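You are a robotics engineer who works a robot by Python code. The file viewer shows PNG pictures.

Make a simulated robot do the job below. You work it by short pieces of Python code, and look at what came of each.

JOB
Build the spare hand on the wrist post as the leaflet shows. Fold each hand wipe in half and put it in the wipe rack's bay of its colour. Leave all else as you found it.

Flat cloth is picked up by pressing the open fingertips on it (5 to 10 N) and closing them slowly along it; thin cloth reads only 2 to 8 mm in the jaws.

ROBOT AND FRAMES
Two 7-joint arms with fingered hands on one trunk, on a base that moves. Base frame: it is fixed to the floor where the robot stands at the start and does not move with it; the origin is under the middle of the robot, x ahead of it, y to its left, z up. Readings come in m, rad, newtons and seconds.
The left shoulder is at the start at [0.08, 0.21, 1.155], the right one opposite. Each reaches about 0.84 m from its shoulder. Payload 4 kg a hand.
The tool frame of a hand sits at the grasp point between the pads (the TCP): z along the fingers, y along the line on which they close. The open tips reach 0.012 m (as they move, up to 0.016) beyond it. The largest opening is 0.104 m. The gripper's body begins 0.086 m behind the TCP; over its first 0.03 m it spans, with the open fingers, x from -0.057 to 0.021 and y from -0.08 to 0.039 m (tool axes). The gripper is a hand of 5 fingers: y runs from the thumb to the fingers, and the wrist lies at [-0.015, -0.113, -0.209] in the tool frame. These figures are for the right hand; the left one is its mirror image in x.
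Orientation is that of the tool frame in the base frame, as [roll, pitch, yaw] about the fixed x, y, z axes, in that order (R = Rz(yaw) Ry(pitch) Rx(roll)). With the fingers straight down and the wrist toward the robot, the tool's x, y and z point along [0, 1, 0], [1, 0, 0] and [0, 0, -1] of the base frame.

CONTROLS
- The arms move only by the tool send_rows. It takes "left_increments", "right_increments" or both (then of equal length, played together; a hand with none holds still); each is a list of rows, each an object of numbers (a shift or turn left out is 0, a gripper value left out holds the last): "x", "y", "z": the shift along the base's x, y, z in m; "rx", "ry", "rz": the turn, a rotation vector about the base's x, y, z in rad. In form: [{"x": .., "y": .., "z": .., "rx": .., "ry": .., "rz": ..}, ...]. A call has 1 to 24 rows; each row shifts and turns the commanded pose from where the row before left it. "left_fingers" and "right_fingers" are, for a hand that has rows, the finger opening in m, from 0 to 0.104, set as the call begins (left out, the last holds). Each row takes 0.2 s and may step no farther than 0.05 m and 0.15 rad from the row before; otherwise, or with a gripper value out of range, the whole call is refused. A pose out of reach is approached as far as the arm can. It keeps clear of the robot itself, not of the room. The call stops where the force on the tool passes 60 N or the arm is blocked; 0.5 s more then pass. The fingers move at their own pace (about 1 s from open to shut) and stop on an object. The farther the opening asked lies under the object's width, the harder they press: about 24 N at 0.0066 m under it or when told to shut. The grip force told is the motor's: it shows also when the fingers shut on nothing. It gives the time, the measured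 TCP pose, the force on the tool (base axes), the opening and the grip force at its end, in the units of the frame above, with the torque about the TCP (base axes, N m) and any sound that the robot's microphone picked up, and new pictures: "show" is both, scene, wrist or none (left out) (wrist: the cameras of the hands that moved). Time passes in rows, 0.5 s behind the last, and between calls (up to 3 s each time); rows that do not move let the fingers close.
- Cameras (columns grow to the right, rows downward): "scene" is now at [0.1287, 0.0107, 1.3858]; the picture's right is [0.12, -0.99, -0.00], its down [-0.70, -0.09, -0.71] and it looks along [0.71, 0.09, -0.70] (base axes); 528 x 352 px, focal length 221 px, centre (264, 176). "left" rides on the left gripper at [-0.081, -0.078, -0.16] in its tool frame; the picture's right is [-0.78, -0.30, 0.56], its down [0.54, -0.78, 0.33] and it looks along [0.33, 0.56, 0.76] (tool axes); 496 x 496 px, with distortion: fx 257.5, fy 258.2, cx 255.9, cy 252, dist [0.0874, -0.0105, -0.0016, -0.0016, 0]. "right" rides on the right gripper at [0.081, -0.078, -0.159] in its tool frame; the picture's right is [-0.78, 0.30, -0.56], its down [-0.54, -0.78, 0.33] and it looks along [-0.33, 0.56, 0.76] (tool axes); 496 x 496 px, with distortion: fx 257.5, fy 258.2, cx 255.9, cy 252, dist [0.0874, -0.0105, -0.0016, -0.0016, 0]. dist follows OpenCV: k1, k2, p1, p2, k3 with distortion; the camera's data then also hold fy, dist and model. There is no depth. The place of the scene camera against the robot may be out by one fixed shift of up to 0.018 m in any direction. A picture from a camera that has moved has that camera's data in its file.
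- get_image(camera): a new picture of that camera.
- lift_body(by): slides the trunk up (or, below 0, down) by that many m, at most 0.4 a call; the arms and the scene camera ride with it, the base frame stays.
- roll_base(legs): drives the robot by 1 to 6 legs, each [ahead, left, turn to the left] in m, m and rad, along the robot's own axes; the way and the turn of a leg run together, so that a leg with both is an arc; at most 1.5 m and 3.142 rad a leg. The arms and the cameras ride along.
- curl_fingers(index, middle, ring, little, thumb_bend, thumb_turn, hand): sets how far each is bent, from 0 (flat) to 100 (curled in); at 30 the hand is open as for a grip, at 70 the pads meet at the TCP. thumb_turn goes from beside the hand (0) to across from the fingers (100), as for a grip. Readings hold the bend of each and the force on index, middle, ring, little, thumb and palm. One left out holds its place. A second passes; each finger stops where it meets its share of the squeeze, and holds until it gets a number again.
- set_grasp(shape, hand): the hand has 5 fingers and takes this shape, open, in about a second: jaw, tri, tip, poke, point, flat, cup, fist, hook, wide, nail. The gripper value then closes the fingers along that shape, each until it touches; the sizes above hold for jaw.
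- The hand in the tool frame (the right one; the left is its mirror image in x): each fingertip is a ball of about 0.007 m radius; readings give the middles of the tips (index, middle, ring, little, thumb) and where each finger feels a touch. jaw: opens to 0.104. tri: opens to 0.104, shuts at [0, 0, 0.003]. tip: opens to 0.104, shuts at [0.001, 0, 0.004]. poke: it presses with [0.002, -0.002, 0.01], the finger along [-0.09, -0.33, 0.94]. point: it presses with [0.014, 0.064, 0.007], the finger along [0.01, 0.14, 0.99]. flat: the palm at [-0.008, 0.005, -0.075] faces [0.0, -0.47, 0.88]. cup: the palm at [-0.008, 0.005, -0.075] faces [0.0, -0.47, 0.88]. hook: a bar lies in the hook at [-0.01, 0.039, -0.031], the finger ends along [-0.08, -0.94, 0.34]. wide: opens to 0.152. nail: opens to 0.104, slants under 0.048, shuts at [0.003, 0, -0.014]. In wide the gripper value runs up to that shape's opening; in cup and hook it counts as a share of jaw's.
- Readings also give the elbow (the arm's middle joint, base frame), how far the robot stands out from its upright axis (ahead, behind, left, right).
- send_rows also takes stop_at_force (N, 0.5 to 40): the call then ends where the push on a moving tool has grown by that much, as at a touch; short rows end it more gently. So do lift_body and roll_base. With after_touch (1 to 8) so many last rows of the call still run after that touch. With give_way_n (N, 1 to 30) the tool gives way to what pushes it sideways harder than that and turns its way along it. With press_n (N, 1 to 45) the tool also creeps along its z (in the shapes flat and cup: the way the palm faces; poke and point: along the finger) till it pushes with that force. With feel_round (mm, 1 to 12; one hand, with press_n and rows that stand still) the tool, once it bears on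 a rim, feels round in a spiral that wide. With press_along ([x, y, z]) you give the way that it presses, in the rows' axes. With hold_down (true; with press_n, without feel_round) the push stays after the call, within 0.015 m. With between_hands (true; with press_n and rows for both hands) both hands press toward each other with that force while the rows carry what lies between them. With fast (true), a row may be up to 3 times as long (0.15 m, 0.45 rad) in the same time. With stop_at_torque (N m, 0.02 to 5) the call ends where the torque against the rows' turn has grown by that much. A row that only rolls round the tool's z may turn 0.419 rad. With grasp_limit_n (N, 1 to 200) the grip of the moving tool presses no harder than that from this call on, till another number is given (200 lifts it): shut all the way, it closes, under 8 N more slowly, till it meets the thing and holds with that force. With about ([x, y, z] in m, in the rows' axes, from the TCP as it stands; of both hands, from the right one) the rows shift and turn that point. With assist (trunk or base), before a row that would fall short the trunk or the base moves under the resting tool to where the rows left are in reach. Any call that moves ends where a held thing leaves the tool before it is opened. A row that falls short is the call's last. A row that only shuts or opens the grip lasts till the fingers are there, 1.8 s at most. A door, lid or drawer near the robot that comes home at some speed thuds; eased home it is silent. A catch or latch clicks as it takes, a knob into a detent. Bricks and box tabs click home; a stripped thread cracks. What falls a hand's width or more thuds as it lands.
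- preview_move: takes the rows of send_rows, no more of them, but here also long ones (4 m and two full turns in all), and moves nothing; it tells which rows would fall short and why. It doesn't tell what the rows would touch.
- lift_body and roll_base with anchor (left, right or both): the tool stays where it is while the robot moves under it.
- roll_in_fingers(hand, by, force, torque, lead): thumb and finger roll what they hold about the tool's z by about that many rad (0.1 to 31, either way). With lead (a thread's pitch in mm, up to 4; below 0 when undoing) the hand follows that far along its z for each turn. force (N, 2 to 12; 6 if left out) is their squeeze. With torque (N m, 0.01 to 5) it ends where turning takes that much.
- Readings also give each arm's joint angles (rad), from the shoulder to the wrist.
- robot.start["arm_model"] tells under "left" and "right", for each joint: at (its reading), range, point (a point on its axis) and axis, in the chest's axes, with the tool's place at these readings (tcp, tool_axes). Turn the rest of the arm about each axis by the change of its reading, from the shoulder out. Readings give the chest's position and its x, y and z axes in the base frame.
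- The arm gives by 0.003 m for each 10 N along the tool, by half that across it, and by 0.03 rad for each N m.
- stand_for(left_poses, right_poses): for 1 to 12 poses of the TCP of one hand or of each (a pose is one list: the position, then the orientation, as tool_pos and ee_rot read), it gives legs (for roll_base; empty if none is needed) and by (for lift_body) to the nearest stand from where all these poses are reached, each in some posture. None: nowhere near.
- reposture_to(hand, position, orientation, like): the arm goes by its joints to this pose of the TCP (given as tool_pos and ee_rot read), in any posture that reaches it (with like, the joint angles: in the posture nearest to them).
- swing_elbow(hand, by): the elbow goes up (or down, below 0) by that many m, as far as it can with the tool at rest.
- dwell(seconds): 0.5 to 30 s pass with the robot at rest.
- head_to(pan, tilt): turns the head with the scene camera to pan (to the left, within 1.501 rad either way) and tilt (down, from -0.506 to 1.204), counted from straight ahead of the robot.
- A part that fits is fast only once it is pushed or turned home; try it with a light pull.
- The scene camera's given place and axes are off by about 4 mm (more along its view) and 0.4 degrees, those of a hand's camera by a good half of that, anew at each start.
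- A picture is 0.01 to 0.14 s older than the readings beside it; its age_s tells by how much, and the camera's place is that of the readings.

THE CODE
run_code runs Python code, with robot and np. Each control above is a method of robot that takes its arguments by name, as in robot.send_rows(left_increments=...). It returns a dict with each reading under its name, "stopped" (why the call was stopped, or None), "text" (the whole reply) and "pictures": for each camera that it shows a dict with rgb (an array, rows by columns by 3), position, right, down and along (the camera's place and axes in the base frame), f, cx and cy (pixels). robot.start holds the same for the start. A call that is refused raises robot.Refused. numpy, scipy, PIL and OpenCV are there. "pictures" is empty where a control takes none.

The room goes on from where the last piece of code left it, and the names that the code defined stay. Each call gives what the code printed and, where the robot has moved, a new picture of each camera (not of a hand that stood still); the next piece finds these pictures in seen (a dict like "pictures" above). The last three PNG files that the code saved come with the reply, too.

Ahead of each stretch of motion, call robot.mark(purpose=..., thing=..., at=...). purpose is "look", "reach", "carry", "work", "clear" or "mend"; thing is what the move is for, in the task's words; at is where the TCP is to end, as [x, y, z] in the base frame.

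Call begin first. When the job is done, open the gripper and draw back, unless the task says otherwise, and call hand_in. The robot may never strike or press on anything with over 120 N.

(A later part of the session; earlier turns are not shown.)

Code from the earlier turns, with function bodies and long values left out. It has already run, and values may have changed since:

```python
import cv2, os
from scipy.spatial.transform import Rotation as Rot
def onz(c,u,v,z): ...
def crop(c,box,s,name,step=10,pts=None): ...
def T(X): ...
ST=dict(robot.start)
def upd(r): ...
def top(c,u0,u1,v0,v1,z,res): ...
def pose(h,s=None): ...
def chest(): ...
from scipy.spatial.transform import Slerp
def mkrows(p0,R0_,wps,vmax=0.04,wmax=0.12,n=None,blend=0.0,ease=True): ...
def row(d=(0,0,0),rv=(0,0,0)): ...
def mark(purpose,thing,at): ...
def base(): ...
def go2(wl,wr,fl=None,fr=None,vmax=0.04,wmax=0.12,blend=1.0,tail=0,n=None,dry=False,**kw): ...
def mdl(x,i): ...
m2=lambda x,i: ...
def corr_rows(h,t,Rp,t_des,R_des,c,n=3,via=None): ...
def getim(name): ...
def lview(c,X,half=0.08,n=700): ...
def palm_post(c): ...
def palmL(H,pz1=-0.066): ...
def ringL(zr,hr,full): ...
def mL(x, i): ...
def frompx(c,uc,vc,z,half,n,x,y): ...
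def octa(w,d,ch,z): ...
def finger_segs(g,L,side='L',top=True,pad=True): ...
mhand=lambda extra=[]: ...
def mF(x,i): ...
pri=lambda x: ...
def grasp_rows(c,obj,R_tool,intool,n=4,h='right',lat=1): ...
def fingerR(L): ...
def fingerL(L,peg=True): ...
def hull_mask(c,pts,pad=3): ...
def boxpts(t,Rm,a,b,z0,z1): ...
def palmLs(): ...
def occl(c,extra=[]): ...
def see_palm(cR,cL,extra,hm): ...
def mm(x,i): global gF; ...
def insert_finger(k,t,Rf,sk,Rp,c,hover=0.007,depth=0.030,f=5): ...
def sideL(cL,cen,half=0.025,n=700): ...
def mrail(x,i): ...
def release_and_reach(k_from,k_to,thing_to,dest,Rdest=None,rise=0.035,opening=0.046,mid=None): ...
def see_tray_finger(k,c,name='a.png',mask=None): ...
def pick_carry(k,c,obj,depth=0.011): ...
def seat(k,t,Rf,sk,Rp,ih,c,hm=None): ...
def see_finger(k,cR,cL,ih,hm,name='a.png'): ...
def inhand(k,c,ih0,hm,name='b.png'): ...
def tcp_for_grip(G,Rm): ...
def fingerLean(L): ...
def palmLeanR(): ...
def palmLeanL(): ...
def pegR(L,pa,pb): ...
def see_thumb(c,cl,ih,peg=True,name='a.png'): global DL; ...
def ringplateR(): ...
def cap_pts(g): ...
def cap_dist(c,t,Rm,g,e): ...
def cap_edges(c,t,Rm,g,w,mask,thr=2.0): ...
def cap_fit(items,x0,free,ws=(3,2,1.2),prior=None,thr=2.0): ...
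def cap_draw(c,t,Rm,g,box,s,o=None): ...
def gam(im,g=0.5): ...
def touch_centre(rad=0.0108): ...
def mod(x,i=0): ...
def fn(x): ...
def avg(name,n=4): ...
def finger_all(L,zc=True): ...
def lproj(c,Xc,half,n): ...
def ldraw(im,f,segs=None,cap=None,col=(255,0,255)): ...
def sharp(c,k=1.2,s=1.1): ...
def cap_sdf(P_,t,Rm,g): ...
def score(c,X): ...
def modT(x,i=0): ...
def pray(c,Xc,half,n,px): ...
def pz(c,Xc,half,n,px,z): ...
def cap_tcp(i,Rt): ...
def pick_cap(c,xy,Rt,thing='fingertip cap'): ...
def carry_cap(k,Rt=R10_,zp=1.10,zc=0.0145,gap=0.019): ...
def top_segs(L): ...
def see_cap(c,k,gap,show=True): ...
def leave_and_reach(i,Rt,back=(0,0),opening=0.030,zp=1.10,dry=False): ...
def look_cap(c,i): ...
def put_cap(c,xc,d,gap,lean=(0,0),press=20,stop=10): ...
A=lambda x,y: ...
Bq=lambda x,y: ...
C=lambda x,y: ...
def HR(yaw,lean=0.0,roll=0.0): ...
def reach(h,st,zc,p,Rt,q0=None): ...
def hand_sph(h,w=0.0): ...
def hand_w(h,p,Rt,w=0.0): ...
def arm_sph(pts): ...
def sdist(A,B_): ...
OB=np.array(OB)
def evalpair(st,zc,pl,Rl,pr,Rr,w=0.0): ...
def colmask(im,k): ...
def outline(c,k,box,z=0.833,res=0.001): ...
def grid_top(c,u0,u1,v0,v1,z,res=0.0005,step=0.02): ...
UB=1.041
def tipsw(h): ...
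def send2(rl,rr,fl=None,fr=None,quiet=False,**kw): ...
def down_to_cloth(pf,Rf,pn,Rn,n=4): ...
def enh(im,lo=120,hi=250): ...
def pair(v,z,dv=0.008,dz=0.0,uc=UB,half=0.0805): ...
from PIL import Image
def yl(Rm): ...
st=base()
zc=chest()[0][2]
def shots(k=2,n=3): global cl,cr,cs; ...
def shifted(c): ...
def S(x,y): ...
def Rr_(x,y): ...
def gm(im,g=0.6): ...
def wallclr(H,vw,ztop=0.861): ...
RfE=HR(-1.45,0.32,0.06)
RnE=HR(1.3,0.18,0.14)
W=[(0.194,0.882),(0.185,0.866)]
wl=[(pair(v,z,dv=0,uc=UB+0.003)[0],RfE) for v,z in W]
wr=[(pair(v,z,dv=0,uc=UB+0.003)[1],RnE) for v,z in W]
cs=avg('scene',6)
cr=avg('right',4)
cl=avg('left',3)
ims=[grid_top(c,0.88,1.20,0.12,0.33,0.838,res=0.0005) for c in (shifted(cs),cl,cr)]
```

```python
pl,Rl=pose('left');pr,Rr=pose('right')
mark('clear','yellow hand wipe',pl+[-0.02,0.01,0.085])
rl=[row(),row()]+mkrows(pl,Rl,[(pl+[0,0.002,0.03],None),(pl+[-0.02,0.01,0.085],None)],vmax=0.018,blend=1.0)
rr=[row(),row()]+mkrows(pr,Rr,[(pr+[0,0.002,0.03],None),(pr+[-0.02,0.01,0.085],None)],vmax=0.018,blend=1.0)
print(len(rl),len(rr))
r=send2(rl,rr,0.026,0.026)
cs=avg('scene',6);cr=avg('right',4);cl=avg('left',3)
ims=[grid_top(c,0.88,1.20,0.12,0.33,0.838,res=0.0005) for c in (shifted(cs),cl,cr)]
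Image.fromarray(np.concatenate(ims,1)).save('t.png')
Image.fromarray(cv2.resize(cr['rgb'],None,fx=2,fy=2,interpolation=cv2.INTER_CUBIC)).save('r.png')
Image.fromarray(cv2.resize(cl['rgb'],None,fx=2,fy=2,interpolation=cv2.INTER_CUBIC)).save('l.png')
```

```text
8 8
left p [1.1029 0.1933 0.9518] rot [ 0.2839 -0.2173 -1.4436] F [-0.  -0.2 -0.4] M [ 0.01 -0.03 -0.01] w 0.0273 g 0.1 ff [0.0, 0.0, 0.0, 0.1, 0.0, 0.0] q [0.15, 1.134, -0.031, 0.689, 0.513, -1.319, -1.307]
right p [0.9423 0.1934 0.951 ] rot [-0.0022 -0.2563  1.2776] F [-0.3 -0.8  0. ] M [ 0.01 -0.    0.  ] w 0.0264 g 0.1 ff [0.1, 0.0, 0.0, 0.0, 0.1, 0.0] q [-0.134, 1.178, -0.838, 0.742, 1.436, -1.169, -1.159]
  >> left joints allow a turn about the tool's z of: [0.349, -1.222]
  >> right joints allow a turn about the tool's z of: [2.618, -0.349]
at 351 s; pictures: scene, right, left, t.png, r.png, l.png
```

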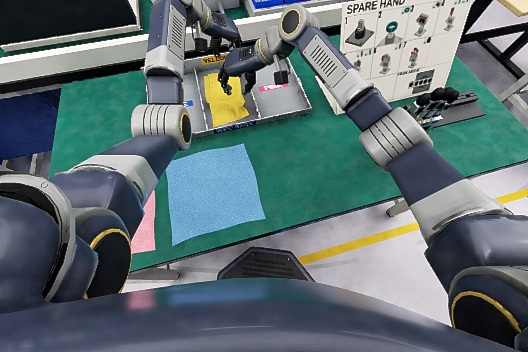

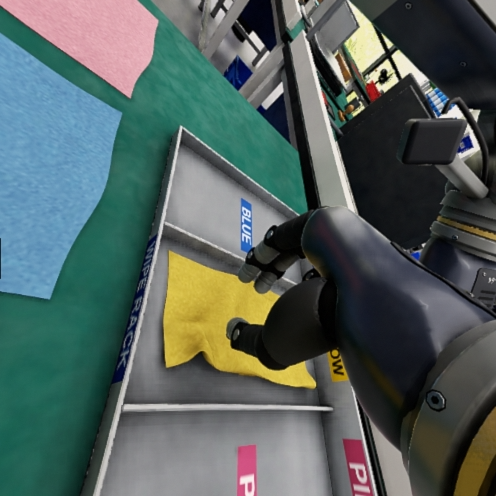

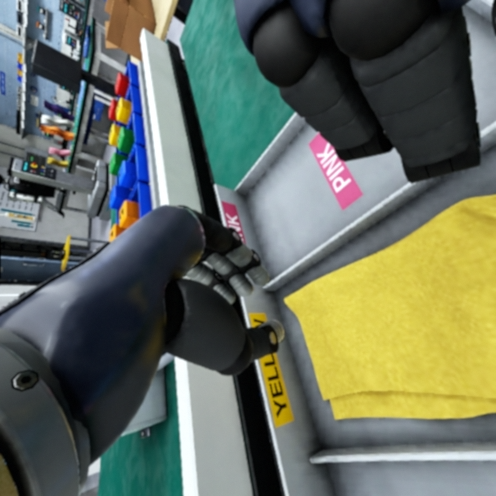

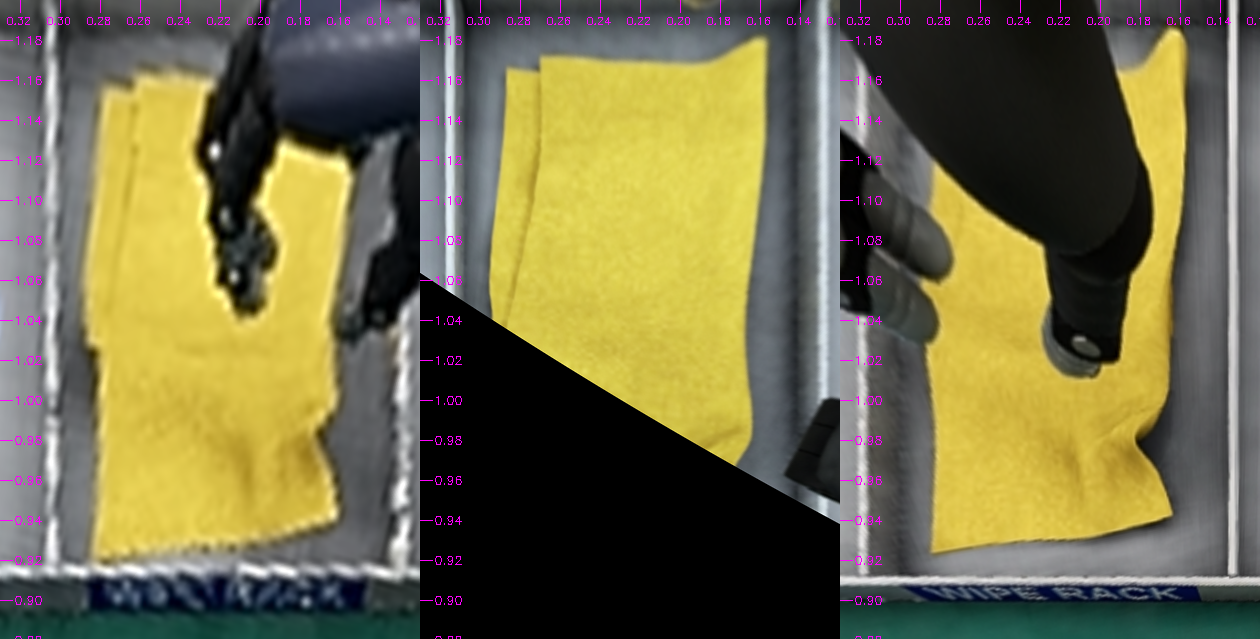

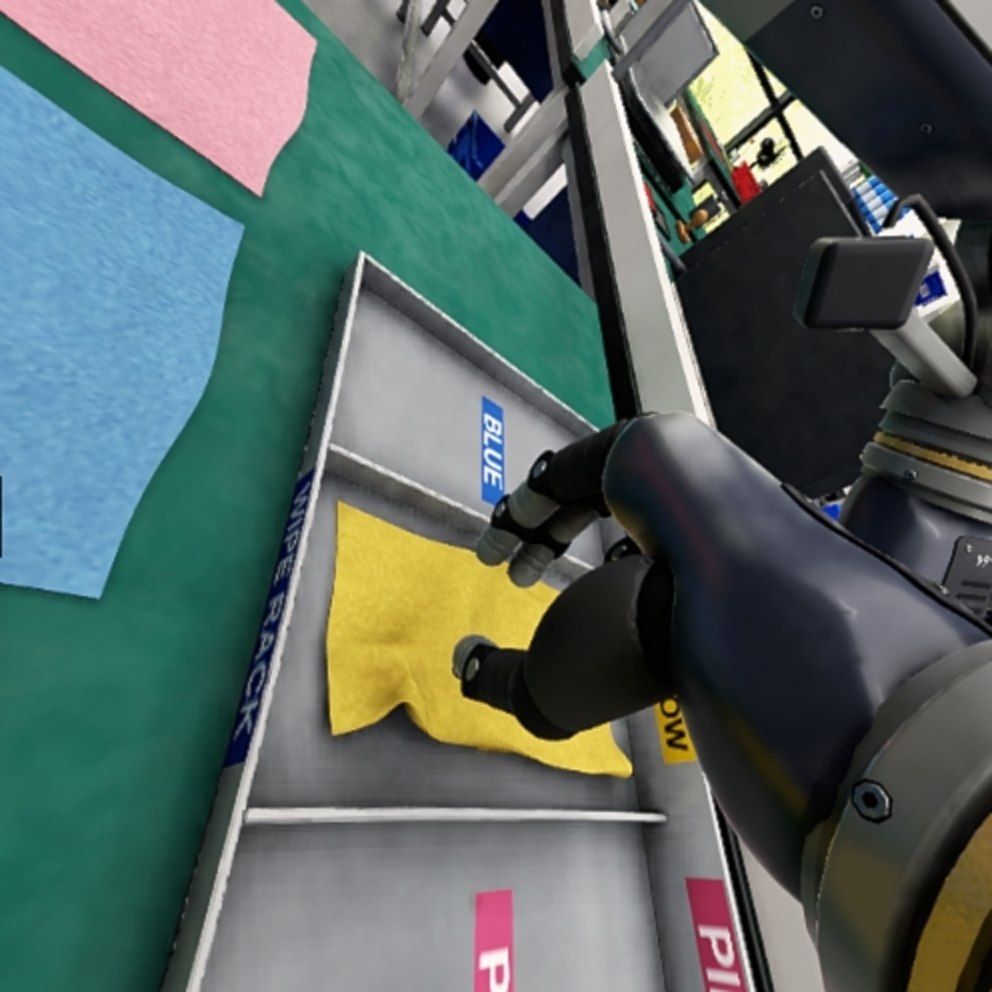

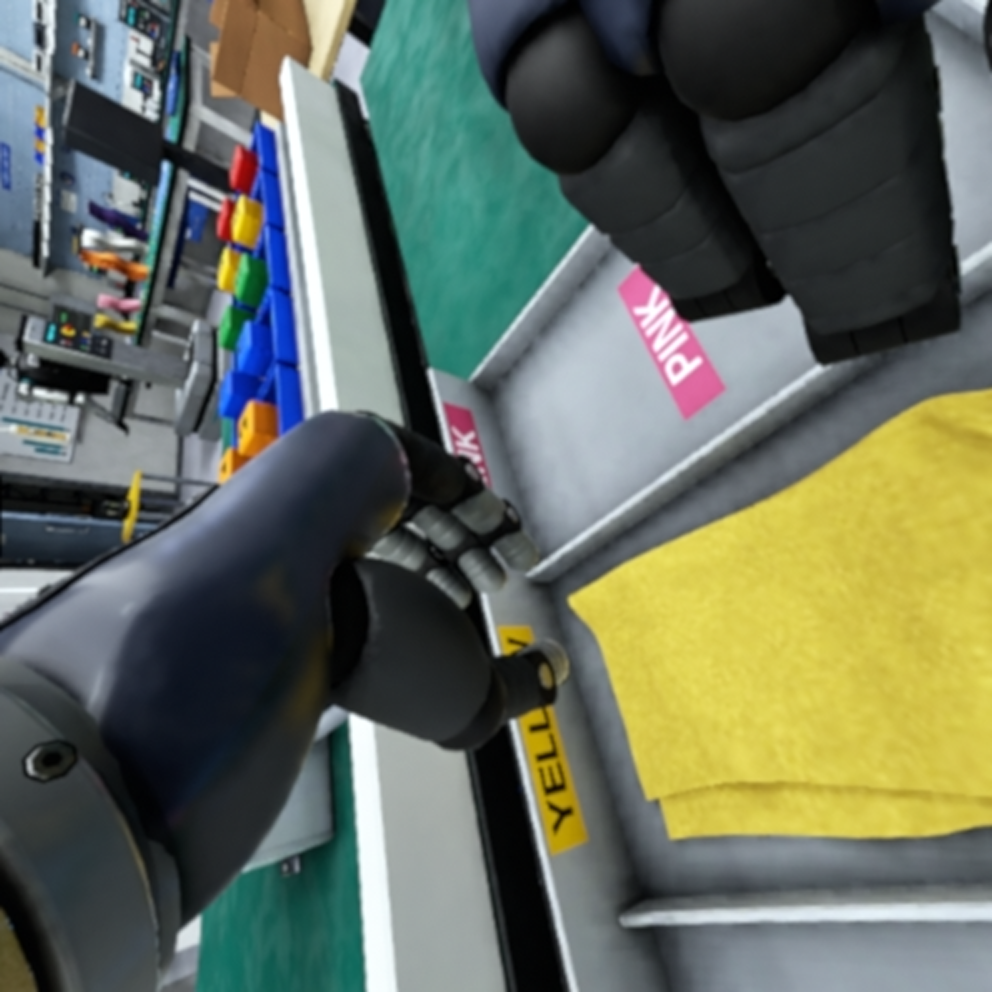

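```python
cr=avg('right',10);cs=avg('scene',12)
def enh(im,lo=2,hi=99.5):
    g=im[...,0].astype(float)+im[...,1];m=(im[...,2]<110)&(im[...,0]>120)
    a,b=np.percentile(g[m],[lo,hi]);o=np.clip((g-a)/(b-a),0,1)*255
    return np.dstack([o]*3).astype(np.uint8)
a=top(cr,0.89,1.08,0.14,0.31,0.838,0.00025);b=top(shifted(cs),0.89,1.08,0.14,0.31,0.838,0.00025)
Image.fromarray(np.concatenate([enh(a),enh(b)],1)).save('t.png')
Image.fromarray(gm(cv2.resize(cr['rgb'][240:400,150:330],None,fx=6,fy=6,interpolation=cv2.INTER_CUBIC),1.3)).save('r.png')
CY1=dict(r=cr,s=cs,l=cl)
```

```text
at 351 s; pictures: t.png, r.png
```

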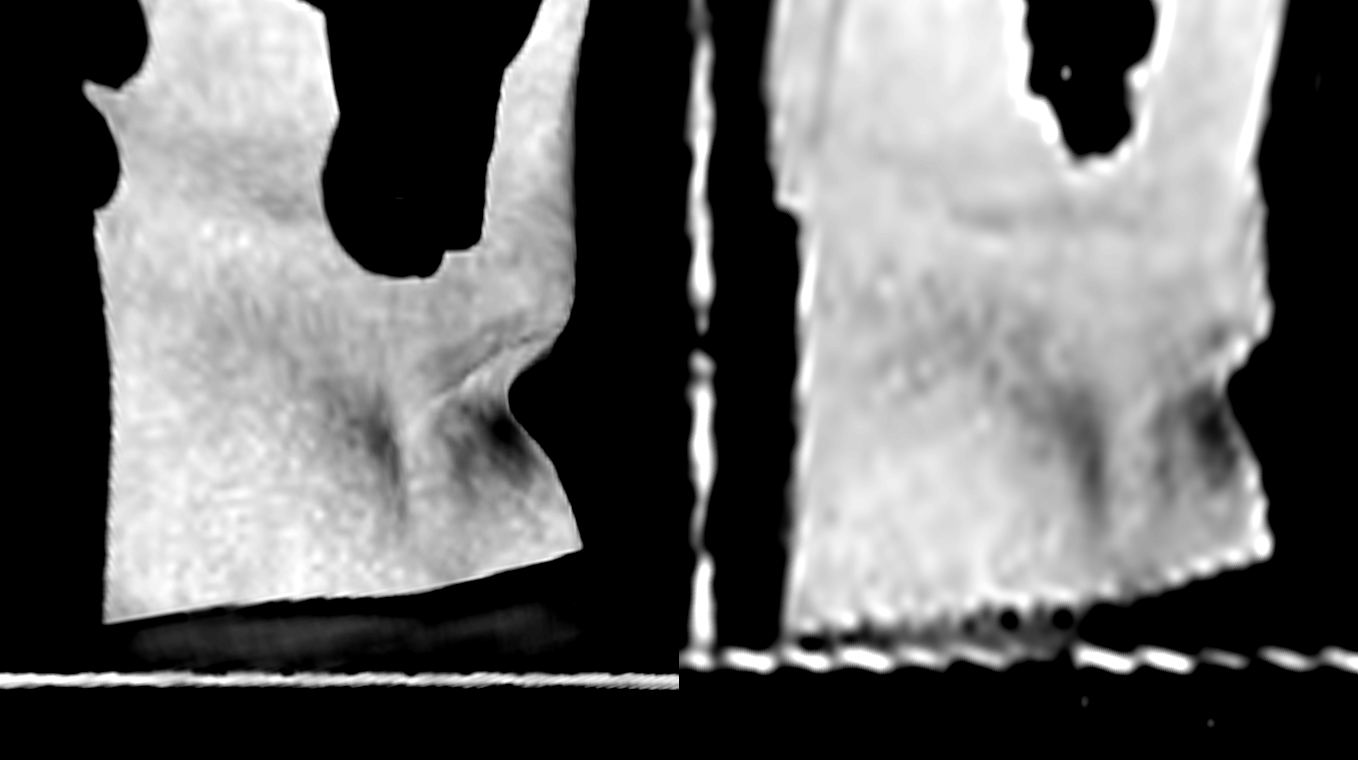

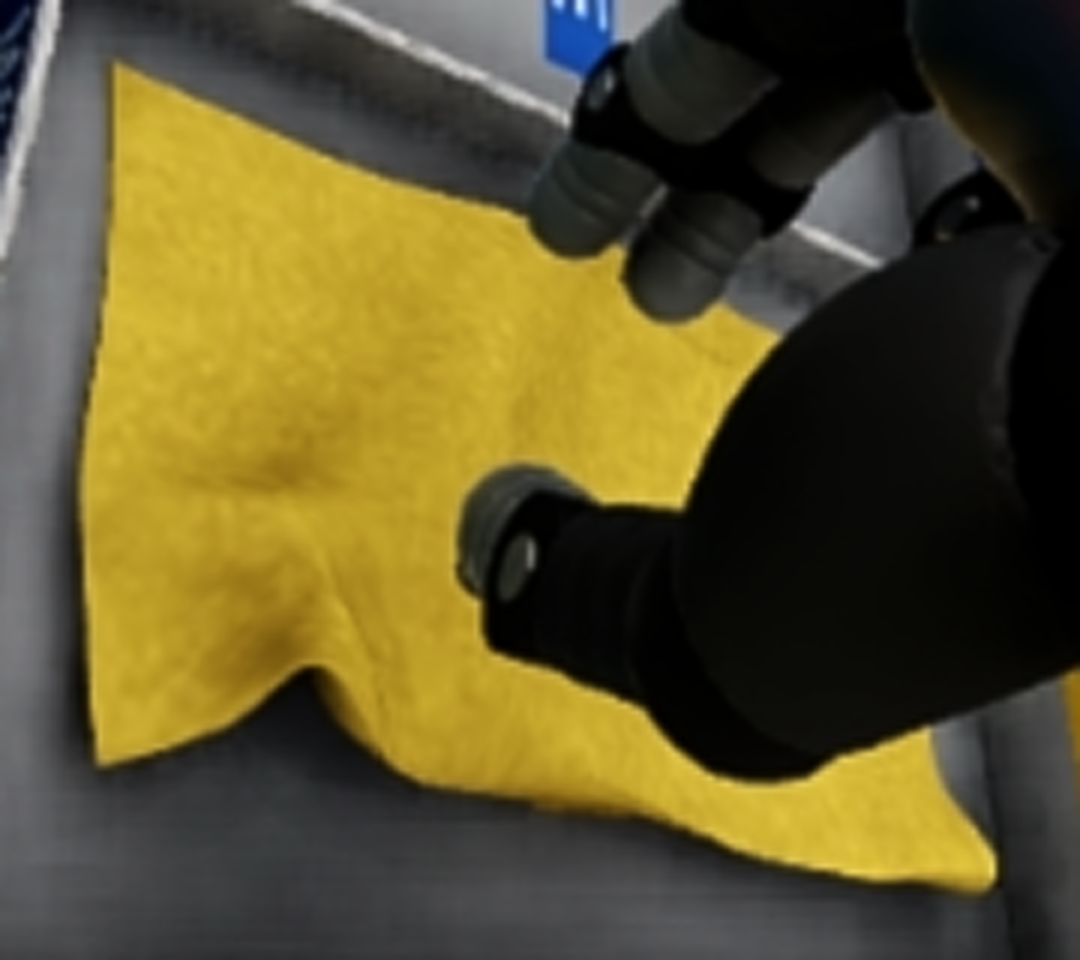

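```python
cs=avg('scene',8);c2=shifted(cs)
Pb,corb,ab,imb=outline(c2,'blue',(0.55,0.88,0.15,0.50));print(corb,ab)
print({k:ST[k] for k in ST if 'stands' in k})
o=crop(cs,(100,230,330,300),5,'s.png',step=10)
for px in [(178,274),(133,274),(172,268),(150,278),(220,279),(252,248),(290,251),(312,279)]:
    print(px,T(onz(cs,*px,0.0)),T(onz(cs,*px,0.25)))
Image.fromarray(grid_top(c2,0.55,0.9,0.15,0.78,0.833,res=0.0006)).save('t.png')
```

```text
[[0.837 0.427]
 [0.838 0.204]
 [0.593 0.203]
 [0.589 0.448]] 0.06029400000000001
{'stands out': [0.782, 0.27, 0.34, 0.282]}
(178, 274) [0.6084 0.7151 0.    ] [0.5801 0.6307 0.25  ]
(133, 274) [0.6786 0.9685 0.    ] [0.6378 0.8392 0.25  ]
(172, 268) [0.6505 0.7458 0.    ] [0.6148 0.6559 0.25  ]
(150, 278) [0.6304 0.874  0.    ] [0.5982 0.7614 0.25  ]
(220, 279) [0.5169 0.4835 0.    ] [0.5048 0.4401 0.25  ]
(252, 248) [0.6343 0.2628 0.    ] [0.6014 0.2585 0.25  ]
(290, 251) [0.5556 0.0441 0.    ] [0.5367 0.0785 0.25  ]
(312, 279) [ 0.3748 -0.0301 -0.    ] [0.3878 0.0174 0.25  ]
at 351 s; pictures: s.png, t.png
```

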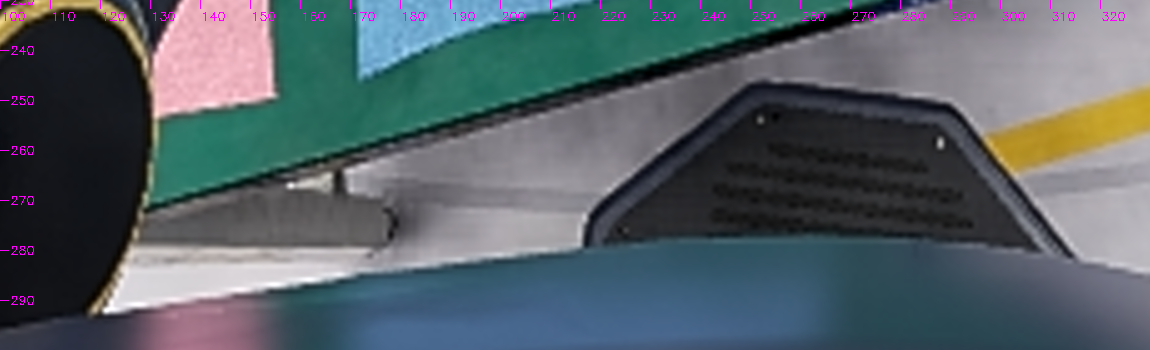

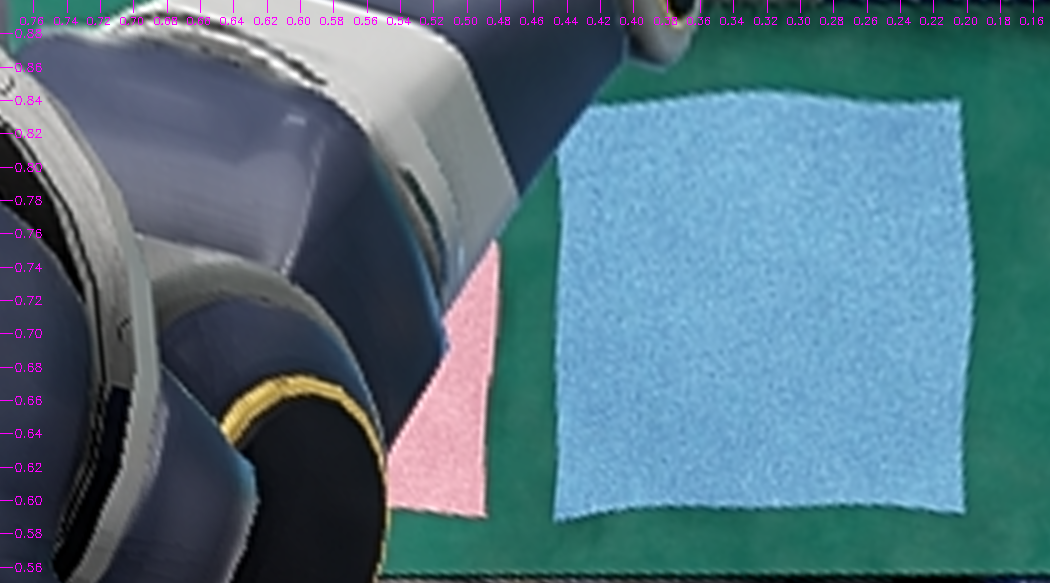

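```python
def two(st,zc,pf,Rf_,pn,Rn_,w=0.0):
    ql,el,al,ml,Pl=reach('left',st,zc,pf,Rf_);qr,er,ar,mr,Pr=reach('right',st,zc,pn,Rn_)
    Hl,Hr=hand_w('left',pf,Rf_,w),hand_w('right',pn,Rn_,w);Al,Ar=arm_sph(Pl),arm_sph(Pr)
    return 'L e%.3f a%.2f m%.2f d%.3f elb%s | R e%.3f a%.2f m%.2f d%.3f elb%s | gap %.3f ob %.3f'%(el,al,ml,np.linalg.norm(Pl[5]-Pl[1]),np.round(Pl[3],2),er,ar,mr,np.linalg.norm(Pr[5]-Pr[1]),np.round(Pr[3],2),sdist(np.r_[Hl,Al],np.r_[Hr,Ar]),sdist(np.r_[Hr,Ar],OB))
for st_ in [(0.35,0.44,-0.39),(0.36,0.45,-0.3),(0.37,0.44,-0.45),(0.37,0.44,-0.25)]:
  for zc_ in (1.21,):
    print(st_,zc_)
    print('  pick blue',two(st_,zc_,np.array([0.793,0.325,0.843]),HR(-1.57,0.04),np.array([0.623,0.325,0.843]),HR(1.57,0.04),0.06))
    print('  pick pink',two(st_,zc_,np.array([0.793,0.61,0.843]),HR(-1.57,0.04),np.array([0.623,0.61,0.843]),HR(1.57,0.04),0.06))
    for v,z in [(0.515,0.99),(0.355,0.866)]:
        print('  place',v,two(st_,zc_,np.array([1.116,v,z]),HR(-1.5,0.26,0.0),np.array([0.946,v,z]),HR(1.45,0.12,0.05)))
```

```text
(0.35, 0.44, -0.39) 1.21
  pick blue L e0.000 a0.00 m0.49 d0.377 elb[0.58 0.6  0.92] | R e0.000 a0.00 m0.67 d0.329 elb[0.4  0.03 0.99] | gap 0.059 ob 0.263
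  pick pink L e0.000 a0.00 m0.09 d0.357 elb[0.53 0.69 0.92] | R e0.000 a0.00 m0.80 d0.431 elb[0.52 0.23 0.97] | gap 0.010 ob 0.348
  place 0.515 L e0.000 a0.00 m0.50 d0.569 elb[0.78 0.67 1.12] | R e0.004 a0.01 m0.00 d0.599 elb[0.63 0.31 1.18] | gap 0.034 ob 0.420
  place 0.355 L e0.001 a0.00 m0.00 d0.599 elb[0.78 0.54 1.12] | R e0.000 a0.00 m0.05 d0.598 elb[0.62 0.22 1.11] | gap 0.034 ob 0.292
(0.36, 0.45, -0.3) 1.21
  pick blue L e0.000 a0.00 m0.59 d0.392 elb[0.61 0.64 0.93] | R e0.000 a0.00 m0.32 d0.303 elb[0.37 0.13 0.92] | gap 0.059 ob 0.303
  pick pink L e0.000 a0.00 m0.15 d0.355 elb[0.53 0.72 0.93] | R e0.000 a0.00 m0.77 d0.405 elb[0.53 0.23 0.95] | gap 0.027 ob 0.342
  place 0.515 L e0.000 a0.00 m0.44 d0.574 elb[0.78 0.68 1.13] | R e0.000 a0.00 m0.43 d0.574 elb[0.66 0.25 1.13] | gap 0.034 ob 0.351
  place 0.355 L e0.008 a0.02 m0.00 d0.599 elb[0.77 0.56 1.12] | R e0.000 a0.00 m0.49 d0.569 elb[0.63 0.16 1.07] | gap 0.034 ob 0.253
(0.37, 0.44, -0.45) 1.21
  pick blue L e0.000 a0.00 m0.51 d0.349 elb[0.6  0.62 0.92] | R e0.000 a0.00 m0.56 d0.323 elb[0.39 0.05 0.96] | gap 0.059 ob 0.278
  pick pink L e0.000 a0.00 m0.00 d0.336 elb[0.54 0.66 0.92] | R e0.000 a0.00 m0.81 d0.426 elb[0.52 0.23 0.97] | gap -0.012 ob 0.342
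  place 0.515 L e0.000 a0.00 m0.53 d0.539 elb[0.79 0.68 1.09] | R e0.000 a0.00 m0.00 d0.599 elb[0.64 0.3  1.18] | gap 0.034 ob 0.414
  place 0.355 L e0.000 a0.00 m0.48 d0.570 elb[0.79 0.58 1.06] | R e0.000 a0.00 m0.19 d0.592 elb[0.62 0.2  1.09] | gap 0.034 ob 0.292
(0.37, 0.44, -0.25) 1.21
  pick blue L e0.000 a0.00 m0.52 d0.389 elb[0.59 0.61 0.92] | R e0.000 a0.00 m0.13 d0.285 elb[0.36 0.21 0.91] | gap 0.059 ob 0.307
  pick pink L e0.000 a0.00 m0.17 d0.355 elb[0.53 0.72 0.93] | R e0.000 a0.00 m0.78 d0.398 elb[0.55 0.22 0.95] | gap 0.031 ob 0.328
  place 0.515 L e0.000 a0.00 m0.45 d0.573 elb[0.78 0.69 1.14] | R e0.000 a0.00 m0.61 d0.557 elb[0.68 0.23 1.12] | gap 0.034 ob 0.326
  place 0.355 L e0.007 a0.02 m0.00 d0.599 elb[0.77 0.56 1.12] | R e0.000 a0.00 m0.68 d0.549 elb[0.64 0.13 1.06] | gap 0.034 ob 0.221
at 351 s; pictures: none, as the robot has not moved
```

```python
for st_ in [(0.38,0.445,-0.35),(0.385,0.435,-0.33)]:
  for zc_ in (1.21,1.24,1.27):
    print(st_,zc_,'leg gap %.3f'%(np.hypot(0.58-st_[0],0.712-st_[1])-0.29))
    print('  pick blue',two(st_,zc_,np.array([0.793,0.325,0.843]),HR(-1.57,0.04),np.array([0.623,0.325,0.843]),HR(1.57,0.04),0.06))
    for v,z in [(0.515,0.96),(0.355,0.866)]:
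        print('  place',v,two(st_,zc_,np.array([1.116,v,z]),HR(-1.5,0.26,0.0),np.array([0.946,v,z]),HR(1.45,0.12,0.05)))
print(T(ST['left_elbow']),T(ST['right_elbow']))
```

```text
(0.38, 0.445, -0.35) 1.21 leg gap 0.044
  pick blue L e0.000 a0.00 m0.50 d0.364 elb[0.59 0.61 0.92] | R e0.000 a0.00 m0.24 d0.295 elb[0.37 0.16 0.92] | gap 0.059 ob 0.307
  place 0.515 L e0.000 a0.00 m0.65 d0.547 elb[0.79 0.7  1.09] | R e0.000 a0.00 m0.49 d0.569 elb[0.66 0.24 1.11] | gap 0.034 ob 0.337
  place 0.355 L e0.000 a0.00 m0.35 d0.581 elb[0.79 0.58 1.07] | R e0.000 a0.00 m0.58 d0.560 elb[0.63 0.15 1.07] | gap 0.034 ob 0.238
(0.38, 0.445, -0.35) 1.24 leg gap 0.044
  pick blue L e0.000 a0.00 m0.57 d0.378 elb[0.58 0.61 0.94] | R e0.000 a0.00 m0.21 d0.312 elb[0.35 0.22 0.94] | gap 0.059 ob 0.307
  place 0.515 L e0.000 a0.00 m0.66 d0.550 elb[0.78 0.69 1.1 ] | R e0.000 a0.00 m0.45 d0.573 elb[0.66 0.25 1.13] | gap 0.034 ob 0.346
  place 0.355 L e0.000 a0.00 m0.23 d0.589 elb[0.79 0.57 1.1 ] | R e0.000 a0.00 m0.49 d0.569 elb[0.63 0.16 1.08] | gap 0.034 ob 0.256
(0.38, 0.445, -0.35) 1.27 leg gap 0.044
  pick blue L e0.000 a0.00 m0.66 d0.394 elb[0.57 0.61 0.97] | R e0.000 a0.00 m0.30 d0.331 elb[0.34 0.21 0.97] | gap 0.059 ob 0.307
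  place 0.515 L e0.000 a0.00 m0.62 d0.555 elb[0.78 0.69 1.12] | R e0.000 a0.00 m0.40 d0.578 elb[0.65 0.26 1.15] | gap 0.034 ob 0.361
  place 0.355 L e0.000 a0.00 m0.02 d0.599 elb[0.79 0.55 1.14] | R e0.000 a0.00 m0.39 d0.578 elb[0.63 0.18 1.11] | gap 0.034 ob 0.279
(0.385, 0.435, -0.33) 1.21 leg gap 0.049
  pick blue L e0.000 a0.00 m0.55 d0.359 elb[0.61 0.63 0.92] | R e0.000 a0.00 m0.14 d0.287 elb[0.36 0.21 0.91] | gap 0.059 ob 0.307
  place 0.515 L e0.000 a0.00 m0.60 d0.545 elb[0.79 0.69 1.08] | R e0.000 a0.00 m0.55 d0.563 elb[0.67 0.23 1.11] | gap 0.034 ob 0.322
  place 0.355 L e0.000 a0.00 m0.39 d0.578 elb[0.79 0.58 1.07] | R e0.000 a0.00 m0.65 d0.551 elb[0.64 0.13 1.06] | gap 0.034 ob 0.221
(0.385, 0.435, -0.33) 1.24 leg gap 0.049
  pick blue L e0.000 a0.00 m0.55 d0.373 elb[0.57 0.6  0.94] | R e0.000 a0.00 m0.24 d0.305 elb[0.35 0.2  0.94] | gap 0.059 ob 0.307
  place 0.515 L e0.000 a0.00 m0.65 d0.549 elb[0.78 0.69 1.1 ] | R e0.000 a0.00 m0.51 d0.567 elb[0.67 0.24 1.12] | gap 0.034 ob 0.334
  place 0.355 L e0.000 a0.00 m0.28 d0.586 elb[0.79 0.57 1.1 ] | R e0.000 a0.00 m0.58 d0.560 elb[0.63 0.15 1.08] | gap 0.034 ob 0.238
(0.385, 0.435, -0.33) 1.27 leg gap 0.049
  pick blue L e0.000 a0.00 m0.64 d0.389 elb[0.56 0.61 0.97] | R e0.000 a0.00 m0.35 d0.324 elb[0.34 0.19 0.97] | gap 0.059 ob 0.307
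  place 0.515 L e0.000 a0.00 m0.63 d0.554 elb[0.78 0.69 1.12] | R e0.000 a0.00 m0.46 d0.572 elb[0.66 0.24 1.14] | gap 0.034 ob 0.346
  place 0.355 L e0.000 a0.00 m0.11 d0.596 elb[0.79 0.55 1.13] | R e0.000 a0.00 m0.48 d0.570 elb[0.63 0.16 1.1 ] | gap 0.034 ob 0.259
[0.7576 0.3692 1.0633] [ 0.6038 -0.0382  1.0842]
at 351 s; pictures: none, as the robot has not moved
```

```python
st=base();zc=chest()[0][2]
for zc_ in (1.21,1.25):
    print('  pick blue',two(st,zc_,np.array([0.793,0.325,0.843]),HR(-1.57,0.04),np.array([0.623,0.325,0.843]),HR(1.57,0.04),0.06))
# blue outline from the right camera too
cr=avg('right',4)
im=grid_top(cr,0.55,0.9,0.15,0.78,0.833,res=0.0006);Image.fromarray(im).save('t.png')
for P_,n in ((Pb,'scene'),):
    for u in (0.61,0.623,0.65,0.70,0.75,0.793,0.81):
        s=P_[np.abs(P_[:,0]-u)<0.002];print(n,u,s[:,1].min().round(4),s[:,1].max().round(4),((s[:,1].min()+s[:,1].max())/2).round(4))
    s=P_[np.abs(P_[:,1]-0.323)<0.002];print('u range',s[:,0].min(),s[:,0].max())
```

```text
pick blue L e0.000 a0.00 m0.22 d0.338 elb[0.54 0.48 0.91] | R e0.000 a0.00 m0.64 d0.367 elb[ 0.46 -0.01  0.94] | gap 0.054 ob 0.211
  pick blue L e0.000 a0.00 m0.30 d0.358 elb[0.52 0.47 0.95] | R e0.000 a0.00 m0.77 d0.385 elb[ 0.45 -0.02  0.98] | gap 0.057 ob 0.212
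scene 0.61 0.202 0.447 0.3245
scene 0.623 0.202 0.446 0.324
scene 0.65 0.202 0.446 0.324
scene 0.7 0.197 0.447 0.322
scene 0.75 0.197 0.445 0.321
scene 0.793 0.201 0.445 0.323
scene 0.81 0.202 0.446 0.324
u range 0.596 0.847
at 351 s; pictures: t.png
```

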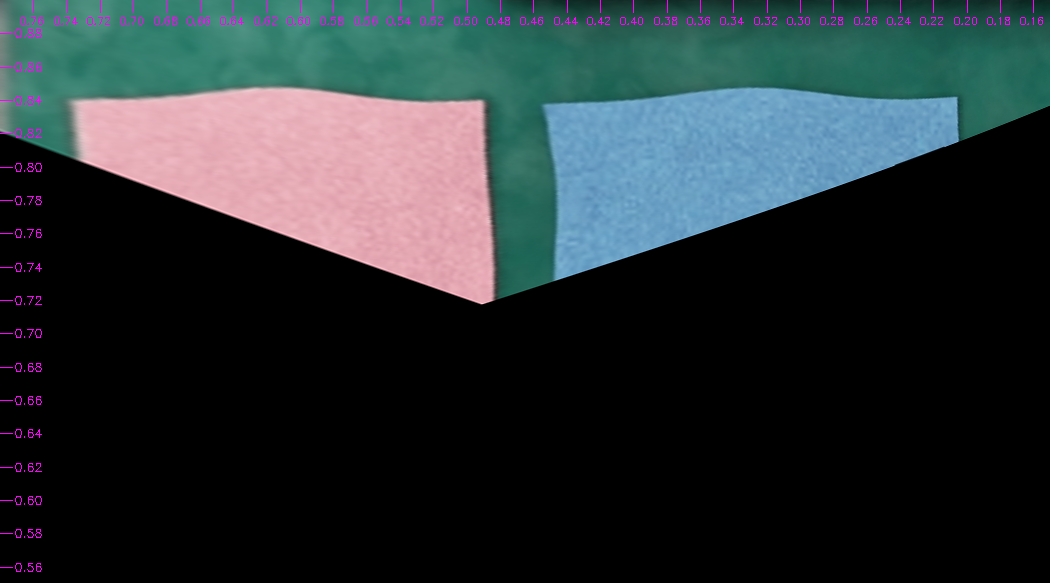

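```python
pfB=np.array([0.797,0.323,0.843]);pnB=np.array([0.626,0.328,0.843])
RfB=HR(-1.57,0.035,-0.006);RnB=HR(1.57,0.035,0.006)
mark('reach','blue hand wipe',pfB)
upd(robot.set_grasp(shape='jaw',hand='right'))
upd(robot.lift_body(by=0.04))
pl,_=pose('left');pr,_=pose('right')
hv=np.array([0,0,0.03])
wl=[(pfB+0.25*(pl-pfB)*[1,1,0]+[0,0,0.085],None),(pfB+hv,RfB)];wr=[(pnB+0.25*(pr-pnB)*[1,1,0]+[0,0,0.085],None),(pnB+hv,RnB)]
def midR(Ra,Rb,t): return Slerp([0,1],Rot.from_matrix(np.array([Ra,Rb])))(t).as_matrix()
wl[0]=(wl[0][0],midR(pose('left')[1],RfB,0.8));wr[0]=(wr[0][0],midR(pose('right')[1],RnB,0.8))
r=go2(wl,wr,vmax=0.04,dry=True);print(chest()[0])
```

```text
11 every row is in reach
left fingertips at the last pose, as now bent (base frame): [[0.731, 0.425, 0.87], [0.748, 0.429, 0.87], [0.763, 0.431, 0.875], [0.779, 0.431, 0.888], [0.73, 0.467, 0.871]]
right fingertips at the last pose, as now bent (base frame): [[0.549, 0.479, 0.868], [0.565, 0.485, 0.869], [0.581, 0.488, 0.873], [0.596, 0.488, 0.893], [0.573, 0.366, 0.87]]
[0.354  0.2681 1.2497]
at 353 s; pictures: scene, right, left
```

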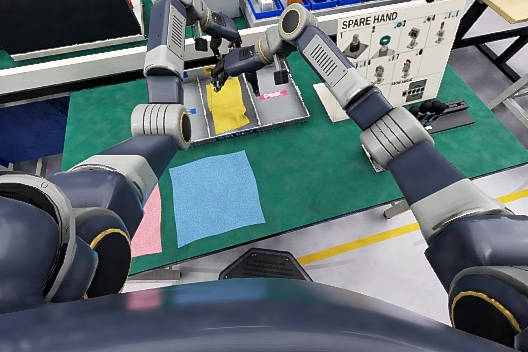

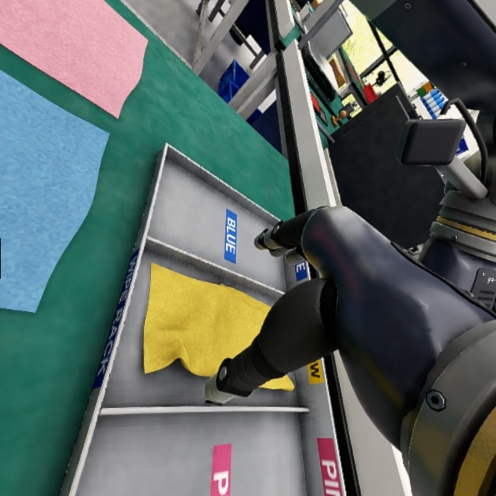

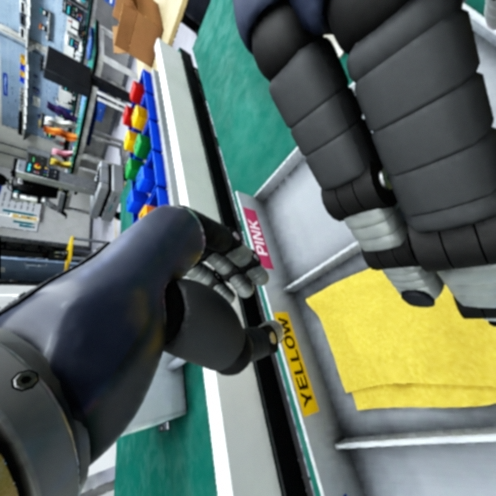

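```python
CY2=dict(r=avg('right',8))
r=go2(wl,wr,0.06,0.06,vmax=0.04)
print('elbows',T(ST['left_elbow']),T(ST['right_elbow']),chest()[0])
print(tipsw('left'));print(tipsw('right'))
cl=avg('left',3);cr=avg('right',3);cs=avg('scene',3)
ims=[grid_top(c,0.57,0.87,0.17,0.48,0.833,res=0.0007) for c in (shifted(cs),cl,cr)]
Image.fromarray(np.concatenate(ims,1)).save('t.png')
```

```text
left p [0.7953 0.3239 0.8748] rot [ 0.0255 -0.0389 -1.5707] F [-0.1  0.1  0. ] M [ 0.    0.   -0.03] w 0.0586 g 0.1 ff [0.0, 0.1, 0.1, 0.0, 0.0, 0.0] q [0.351, 0.159, 0.066, 1.81, 0.679, -1.868, -1.374]
right p [0.6227 0.3268 0.874 ] rot [-0.0255 -0.031   1.5673] F [ 1.1  0.2 -0.6] M [-0.   -0.01  0.01] w 0.0589 g 0.1 ff [0.0, 0.0, 0.0, 0.1, 0.1, 0.0] q [0.031, 0.623, -1.36, 1.682, 0.922, -1.204, -0.56]
  >> left joints allow a turn about the tool's z of: [2.967, -1.92]
  >> right joints allow a turn about the tool's z of: [1.92, -1.745]
elbows [0.5316 0.4301 0.9523] [ 0.4905 -0.0439  1.0042] [0.3524 0.2693 1.2501]
[[0.7896 0.2867 0.8708]
 [0.807  0.287  0.8716]
 [0.8218 0.2866 0.8762]
 [0.8379 0.283  0.889 ]
 [0.7957 0.3618 0.871 ]]
[[0.6168 0.3639 0.8696]
 [0.6343 0.3643 0.8708]
 [0.6496 0.3649 0.8752]
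 [0.6629 0.3628 0.8857]
 [0.6225 0.2894 0.8712]]
at 356 s; pictures: scene, right, left, t.png
```

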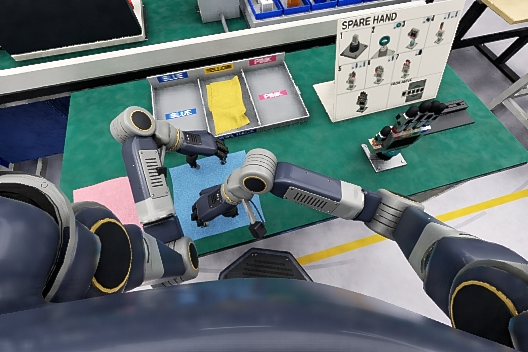

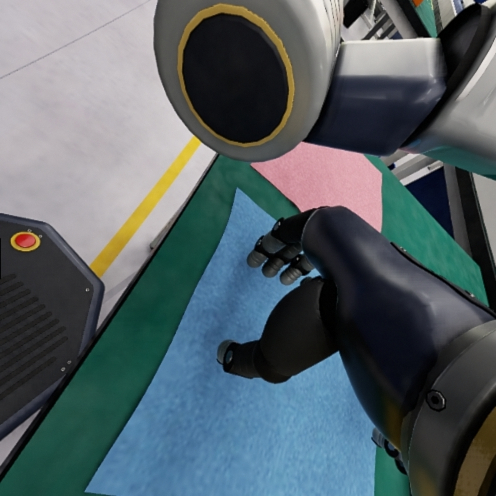

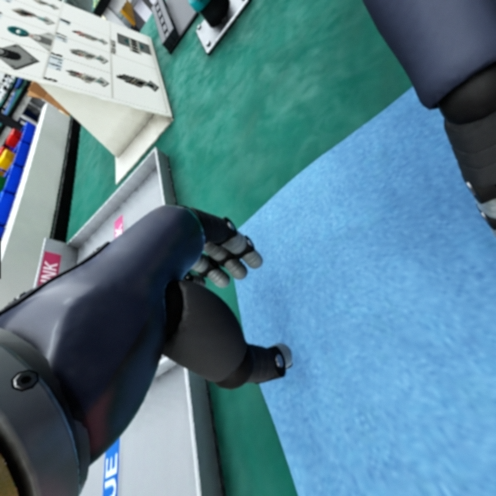

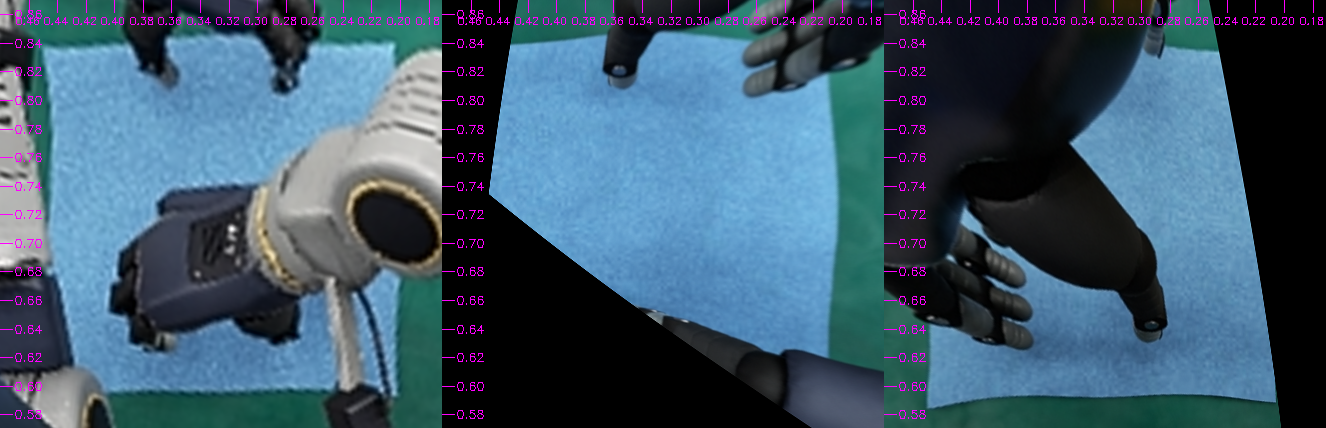

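```python
pfB=np.array([0.796,0.324,0.8445]);pnB=np.array([0.624,0.330,0.8445])
r=down_to_cloth(pfB,RfB,pnB,RnB)
print(tipsw('left'));print(tipsw('right'))
```

```text
left p [0.7967 0.3219 0.842 ] rot [ 0.0232 -0.035  -1.5667] F [0.  0.7 8.3] M [-0.01 -0.04  0.03] w 0.0596 g 0.1 ff [0.0, 0.1, 0.0, 0.0, 1.0, 0.0] q [0.347, 0.122, 0.065, 1.726, 0.66, -1.772, -1.438]
right p [0.626  0.3317 0.8417] rot [-0.0286 -0.0327  1.5732] F [0.2 0.8 7.2] M [-0.13 -0.01 -0.05] w 0.0589 g 0.1 ff [0.0, 0.1, 0.0, 0.0, 0.0, 0.1] q [0.021, 0.583, -1.379, 1.593, 0.909, -1.133, -0.632]
  >> left_touch: [-, -, -, -, [-0.0039, -0.0433, 0.0105]]
  >> left joints allow a turn about the tool's z of: [0.524, -1.92]
  >> right joints allow a turn about the tool's z of: [1.745, -1.745]
elbows [0.5182 0.4295 0.9479] [ 0.4832 -0.0374  0.9966]
[[0.791  0.2848 0.838 ]
 [0.8084 0.2851 0.8387]
 [0.8233 0.2847 0.8433]
 [0.8394 0.2812 0.856 ]
 [0.7968 0.3599 0.8382]]
[[0.6199 0.3687 0.8373]
 [0.6374 0.3692 0.8385]
 [0.6527 0.3698 0.8429]
 [0.666  0.3679 0.8535]
 [0.6268 0.2939 0.8389]]
at 360 s; pictures: scene, right, left
```

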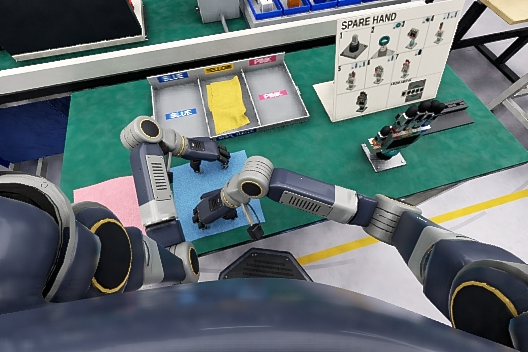

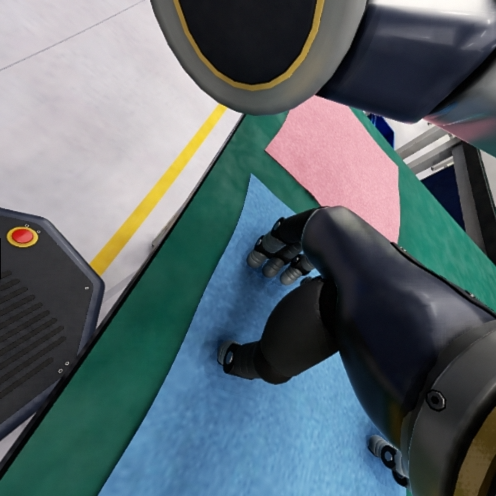

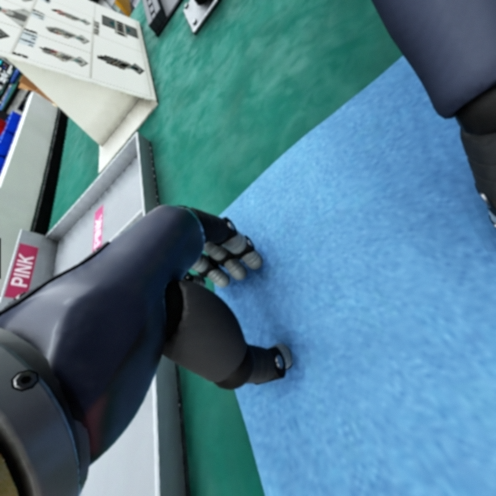

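```python
mark('work','blue hand wipe',pfB)
rr=[row((0,0,0),(-0.02,0,0))]+[row()]*17
r=send2([row()]*18,rr,0.0,0.0,press_n=7,grasp_limit_n=7.5)
print(tipsw('left'));print(tipsw('right'))
shots()
```

```text
left p [0.7963 0.3207 0.843 ] rot [ 0.0106 -0.0397 -1.5659] F [ 0.6 -1.2  0.7] M [-0.01  0.03  0.  ] w 0.0192 g 7.5 ff [0.0, 0.0, 0.0, 0.0, 0.0, 0.1] q [0.347, 0.12, 0.066, 1.724, 0.672, -1.77, -1.436]
right p [0.6262 0.334  0.8422] rot [-0.0223 -0.0264  1.5703] F [-0.2  0.6  0.4] M [ 0.07  0.01 -0.02] w 0.0232 g 7.1 ff [0.1, 0.0, 0.1, 0.1, 0.1, 0.0] q [0.009, 0.586, -1.37, 1.588, 0.911, -1.134, -0.623]
  STOPPED: stopped in row 14 (right hand): the held thing left the tool; the commanded pose is now the measured one
  >> left joints allow a turn about the tool's z of: [0.524, -1.745]
  >> right joints allow a turn about the tool's z of: [1.745, -1.571]
  >> stopped in row 14 (right hand): the held thing left the tool; the commanded pose is now the measured one
[[0.7912 0.3032 0.8407]
 [0.807  0.3123 0.8401]
 [0.8234 0.3098 0.8431]
 [0.8378 0.3075 0.8569]
 [0.7949 0.3327 0.8422]]
[[0.62   0.3602 0.8388]
 [0.6366 0.3393 0.84  ]
 [0.6528 0.3483 0.8437]
 [0.6689 0.3776 0.8569]
 [0.6249 0.3207 0.8419]]
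at 364 s; pictures: scene, right, left, s.png, l.png, r.png
```

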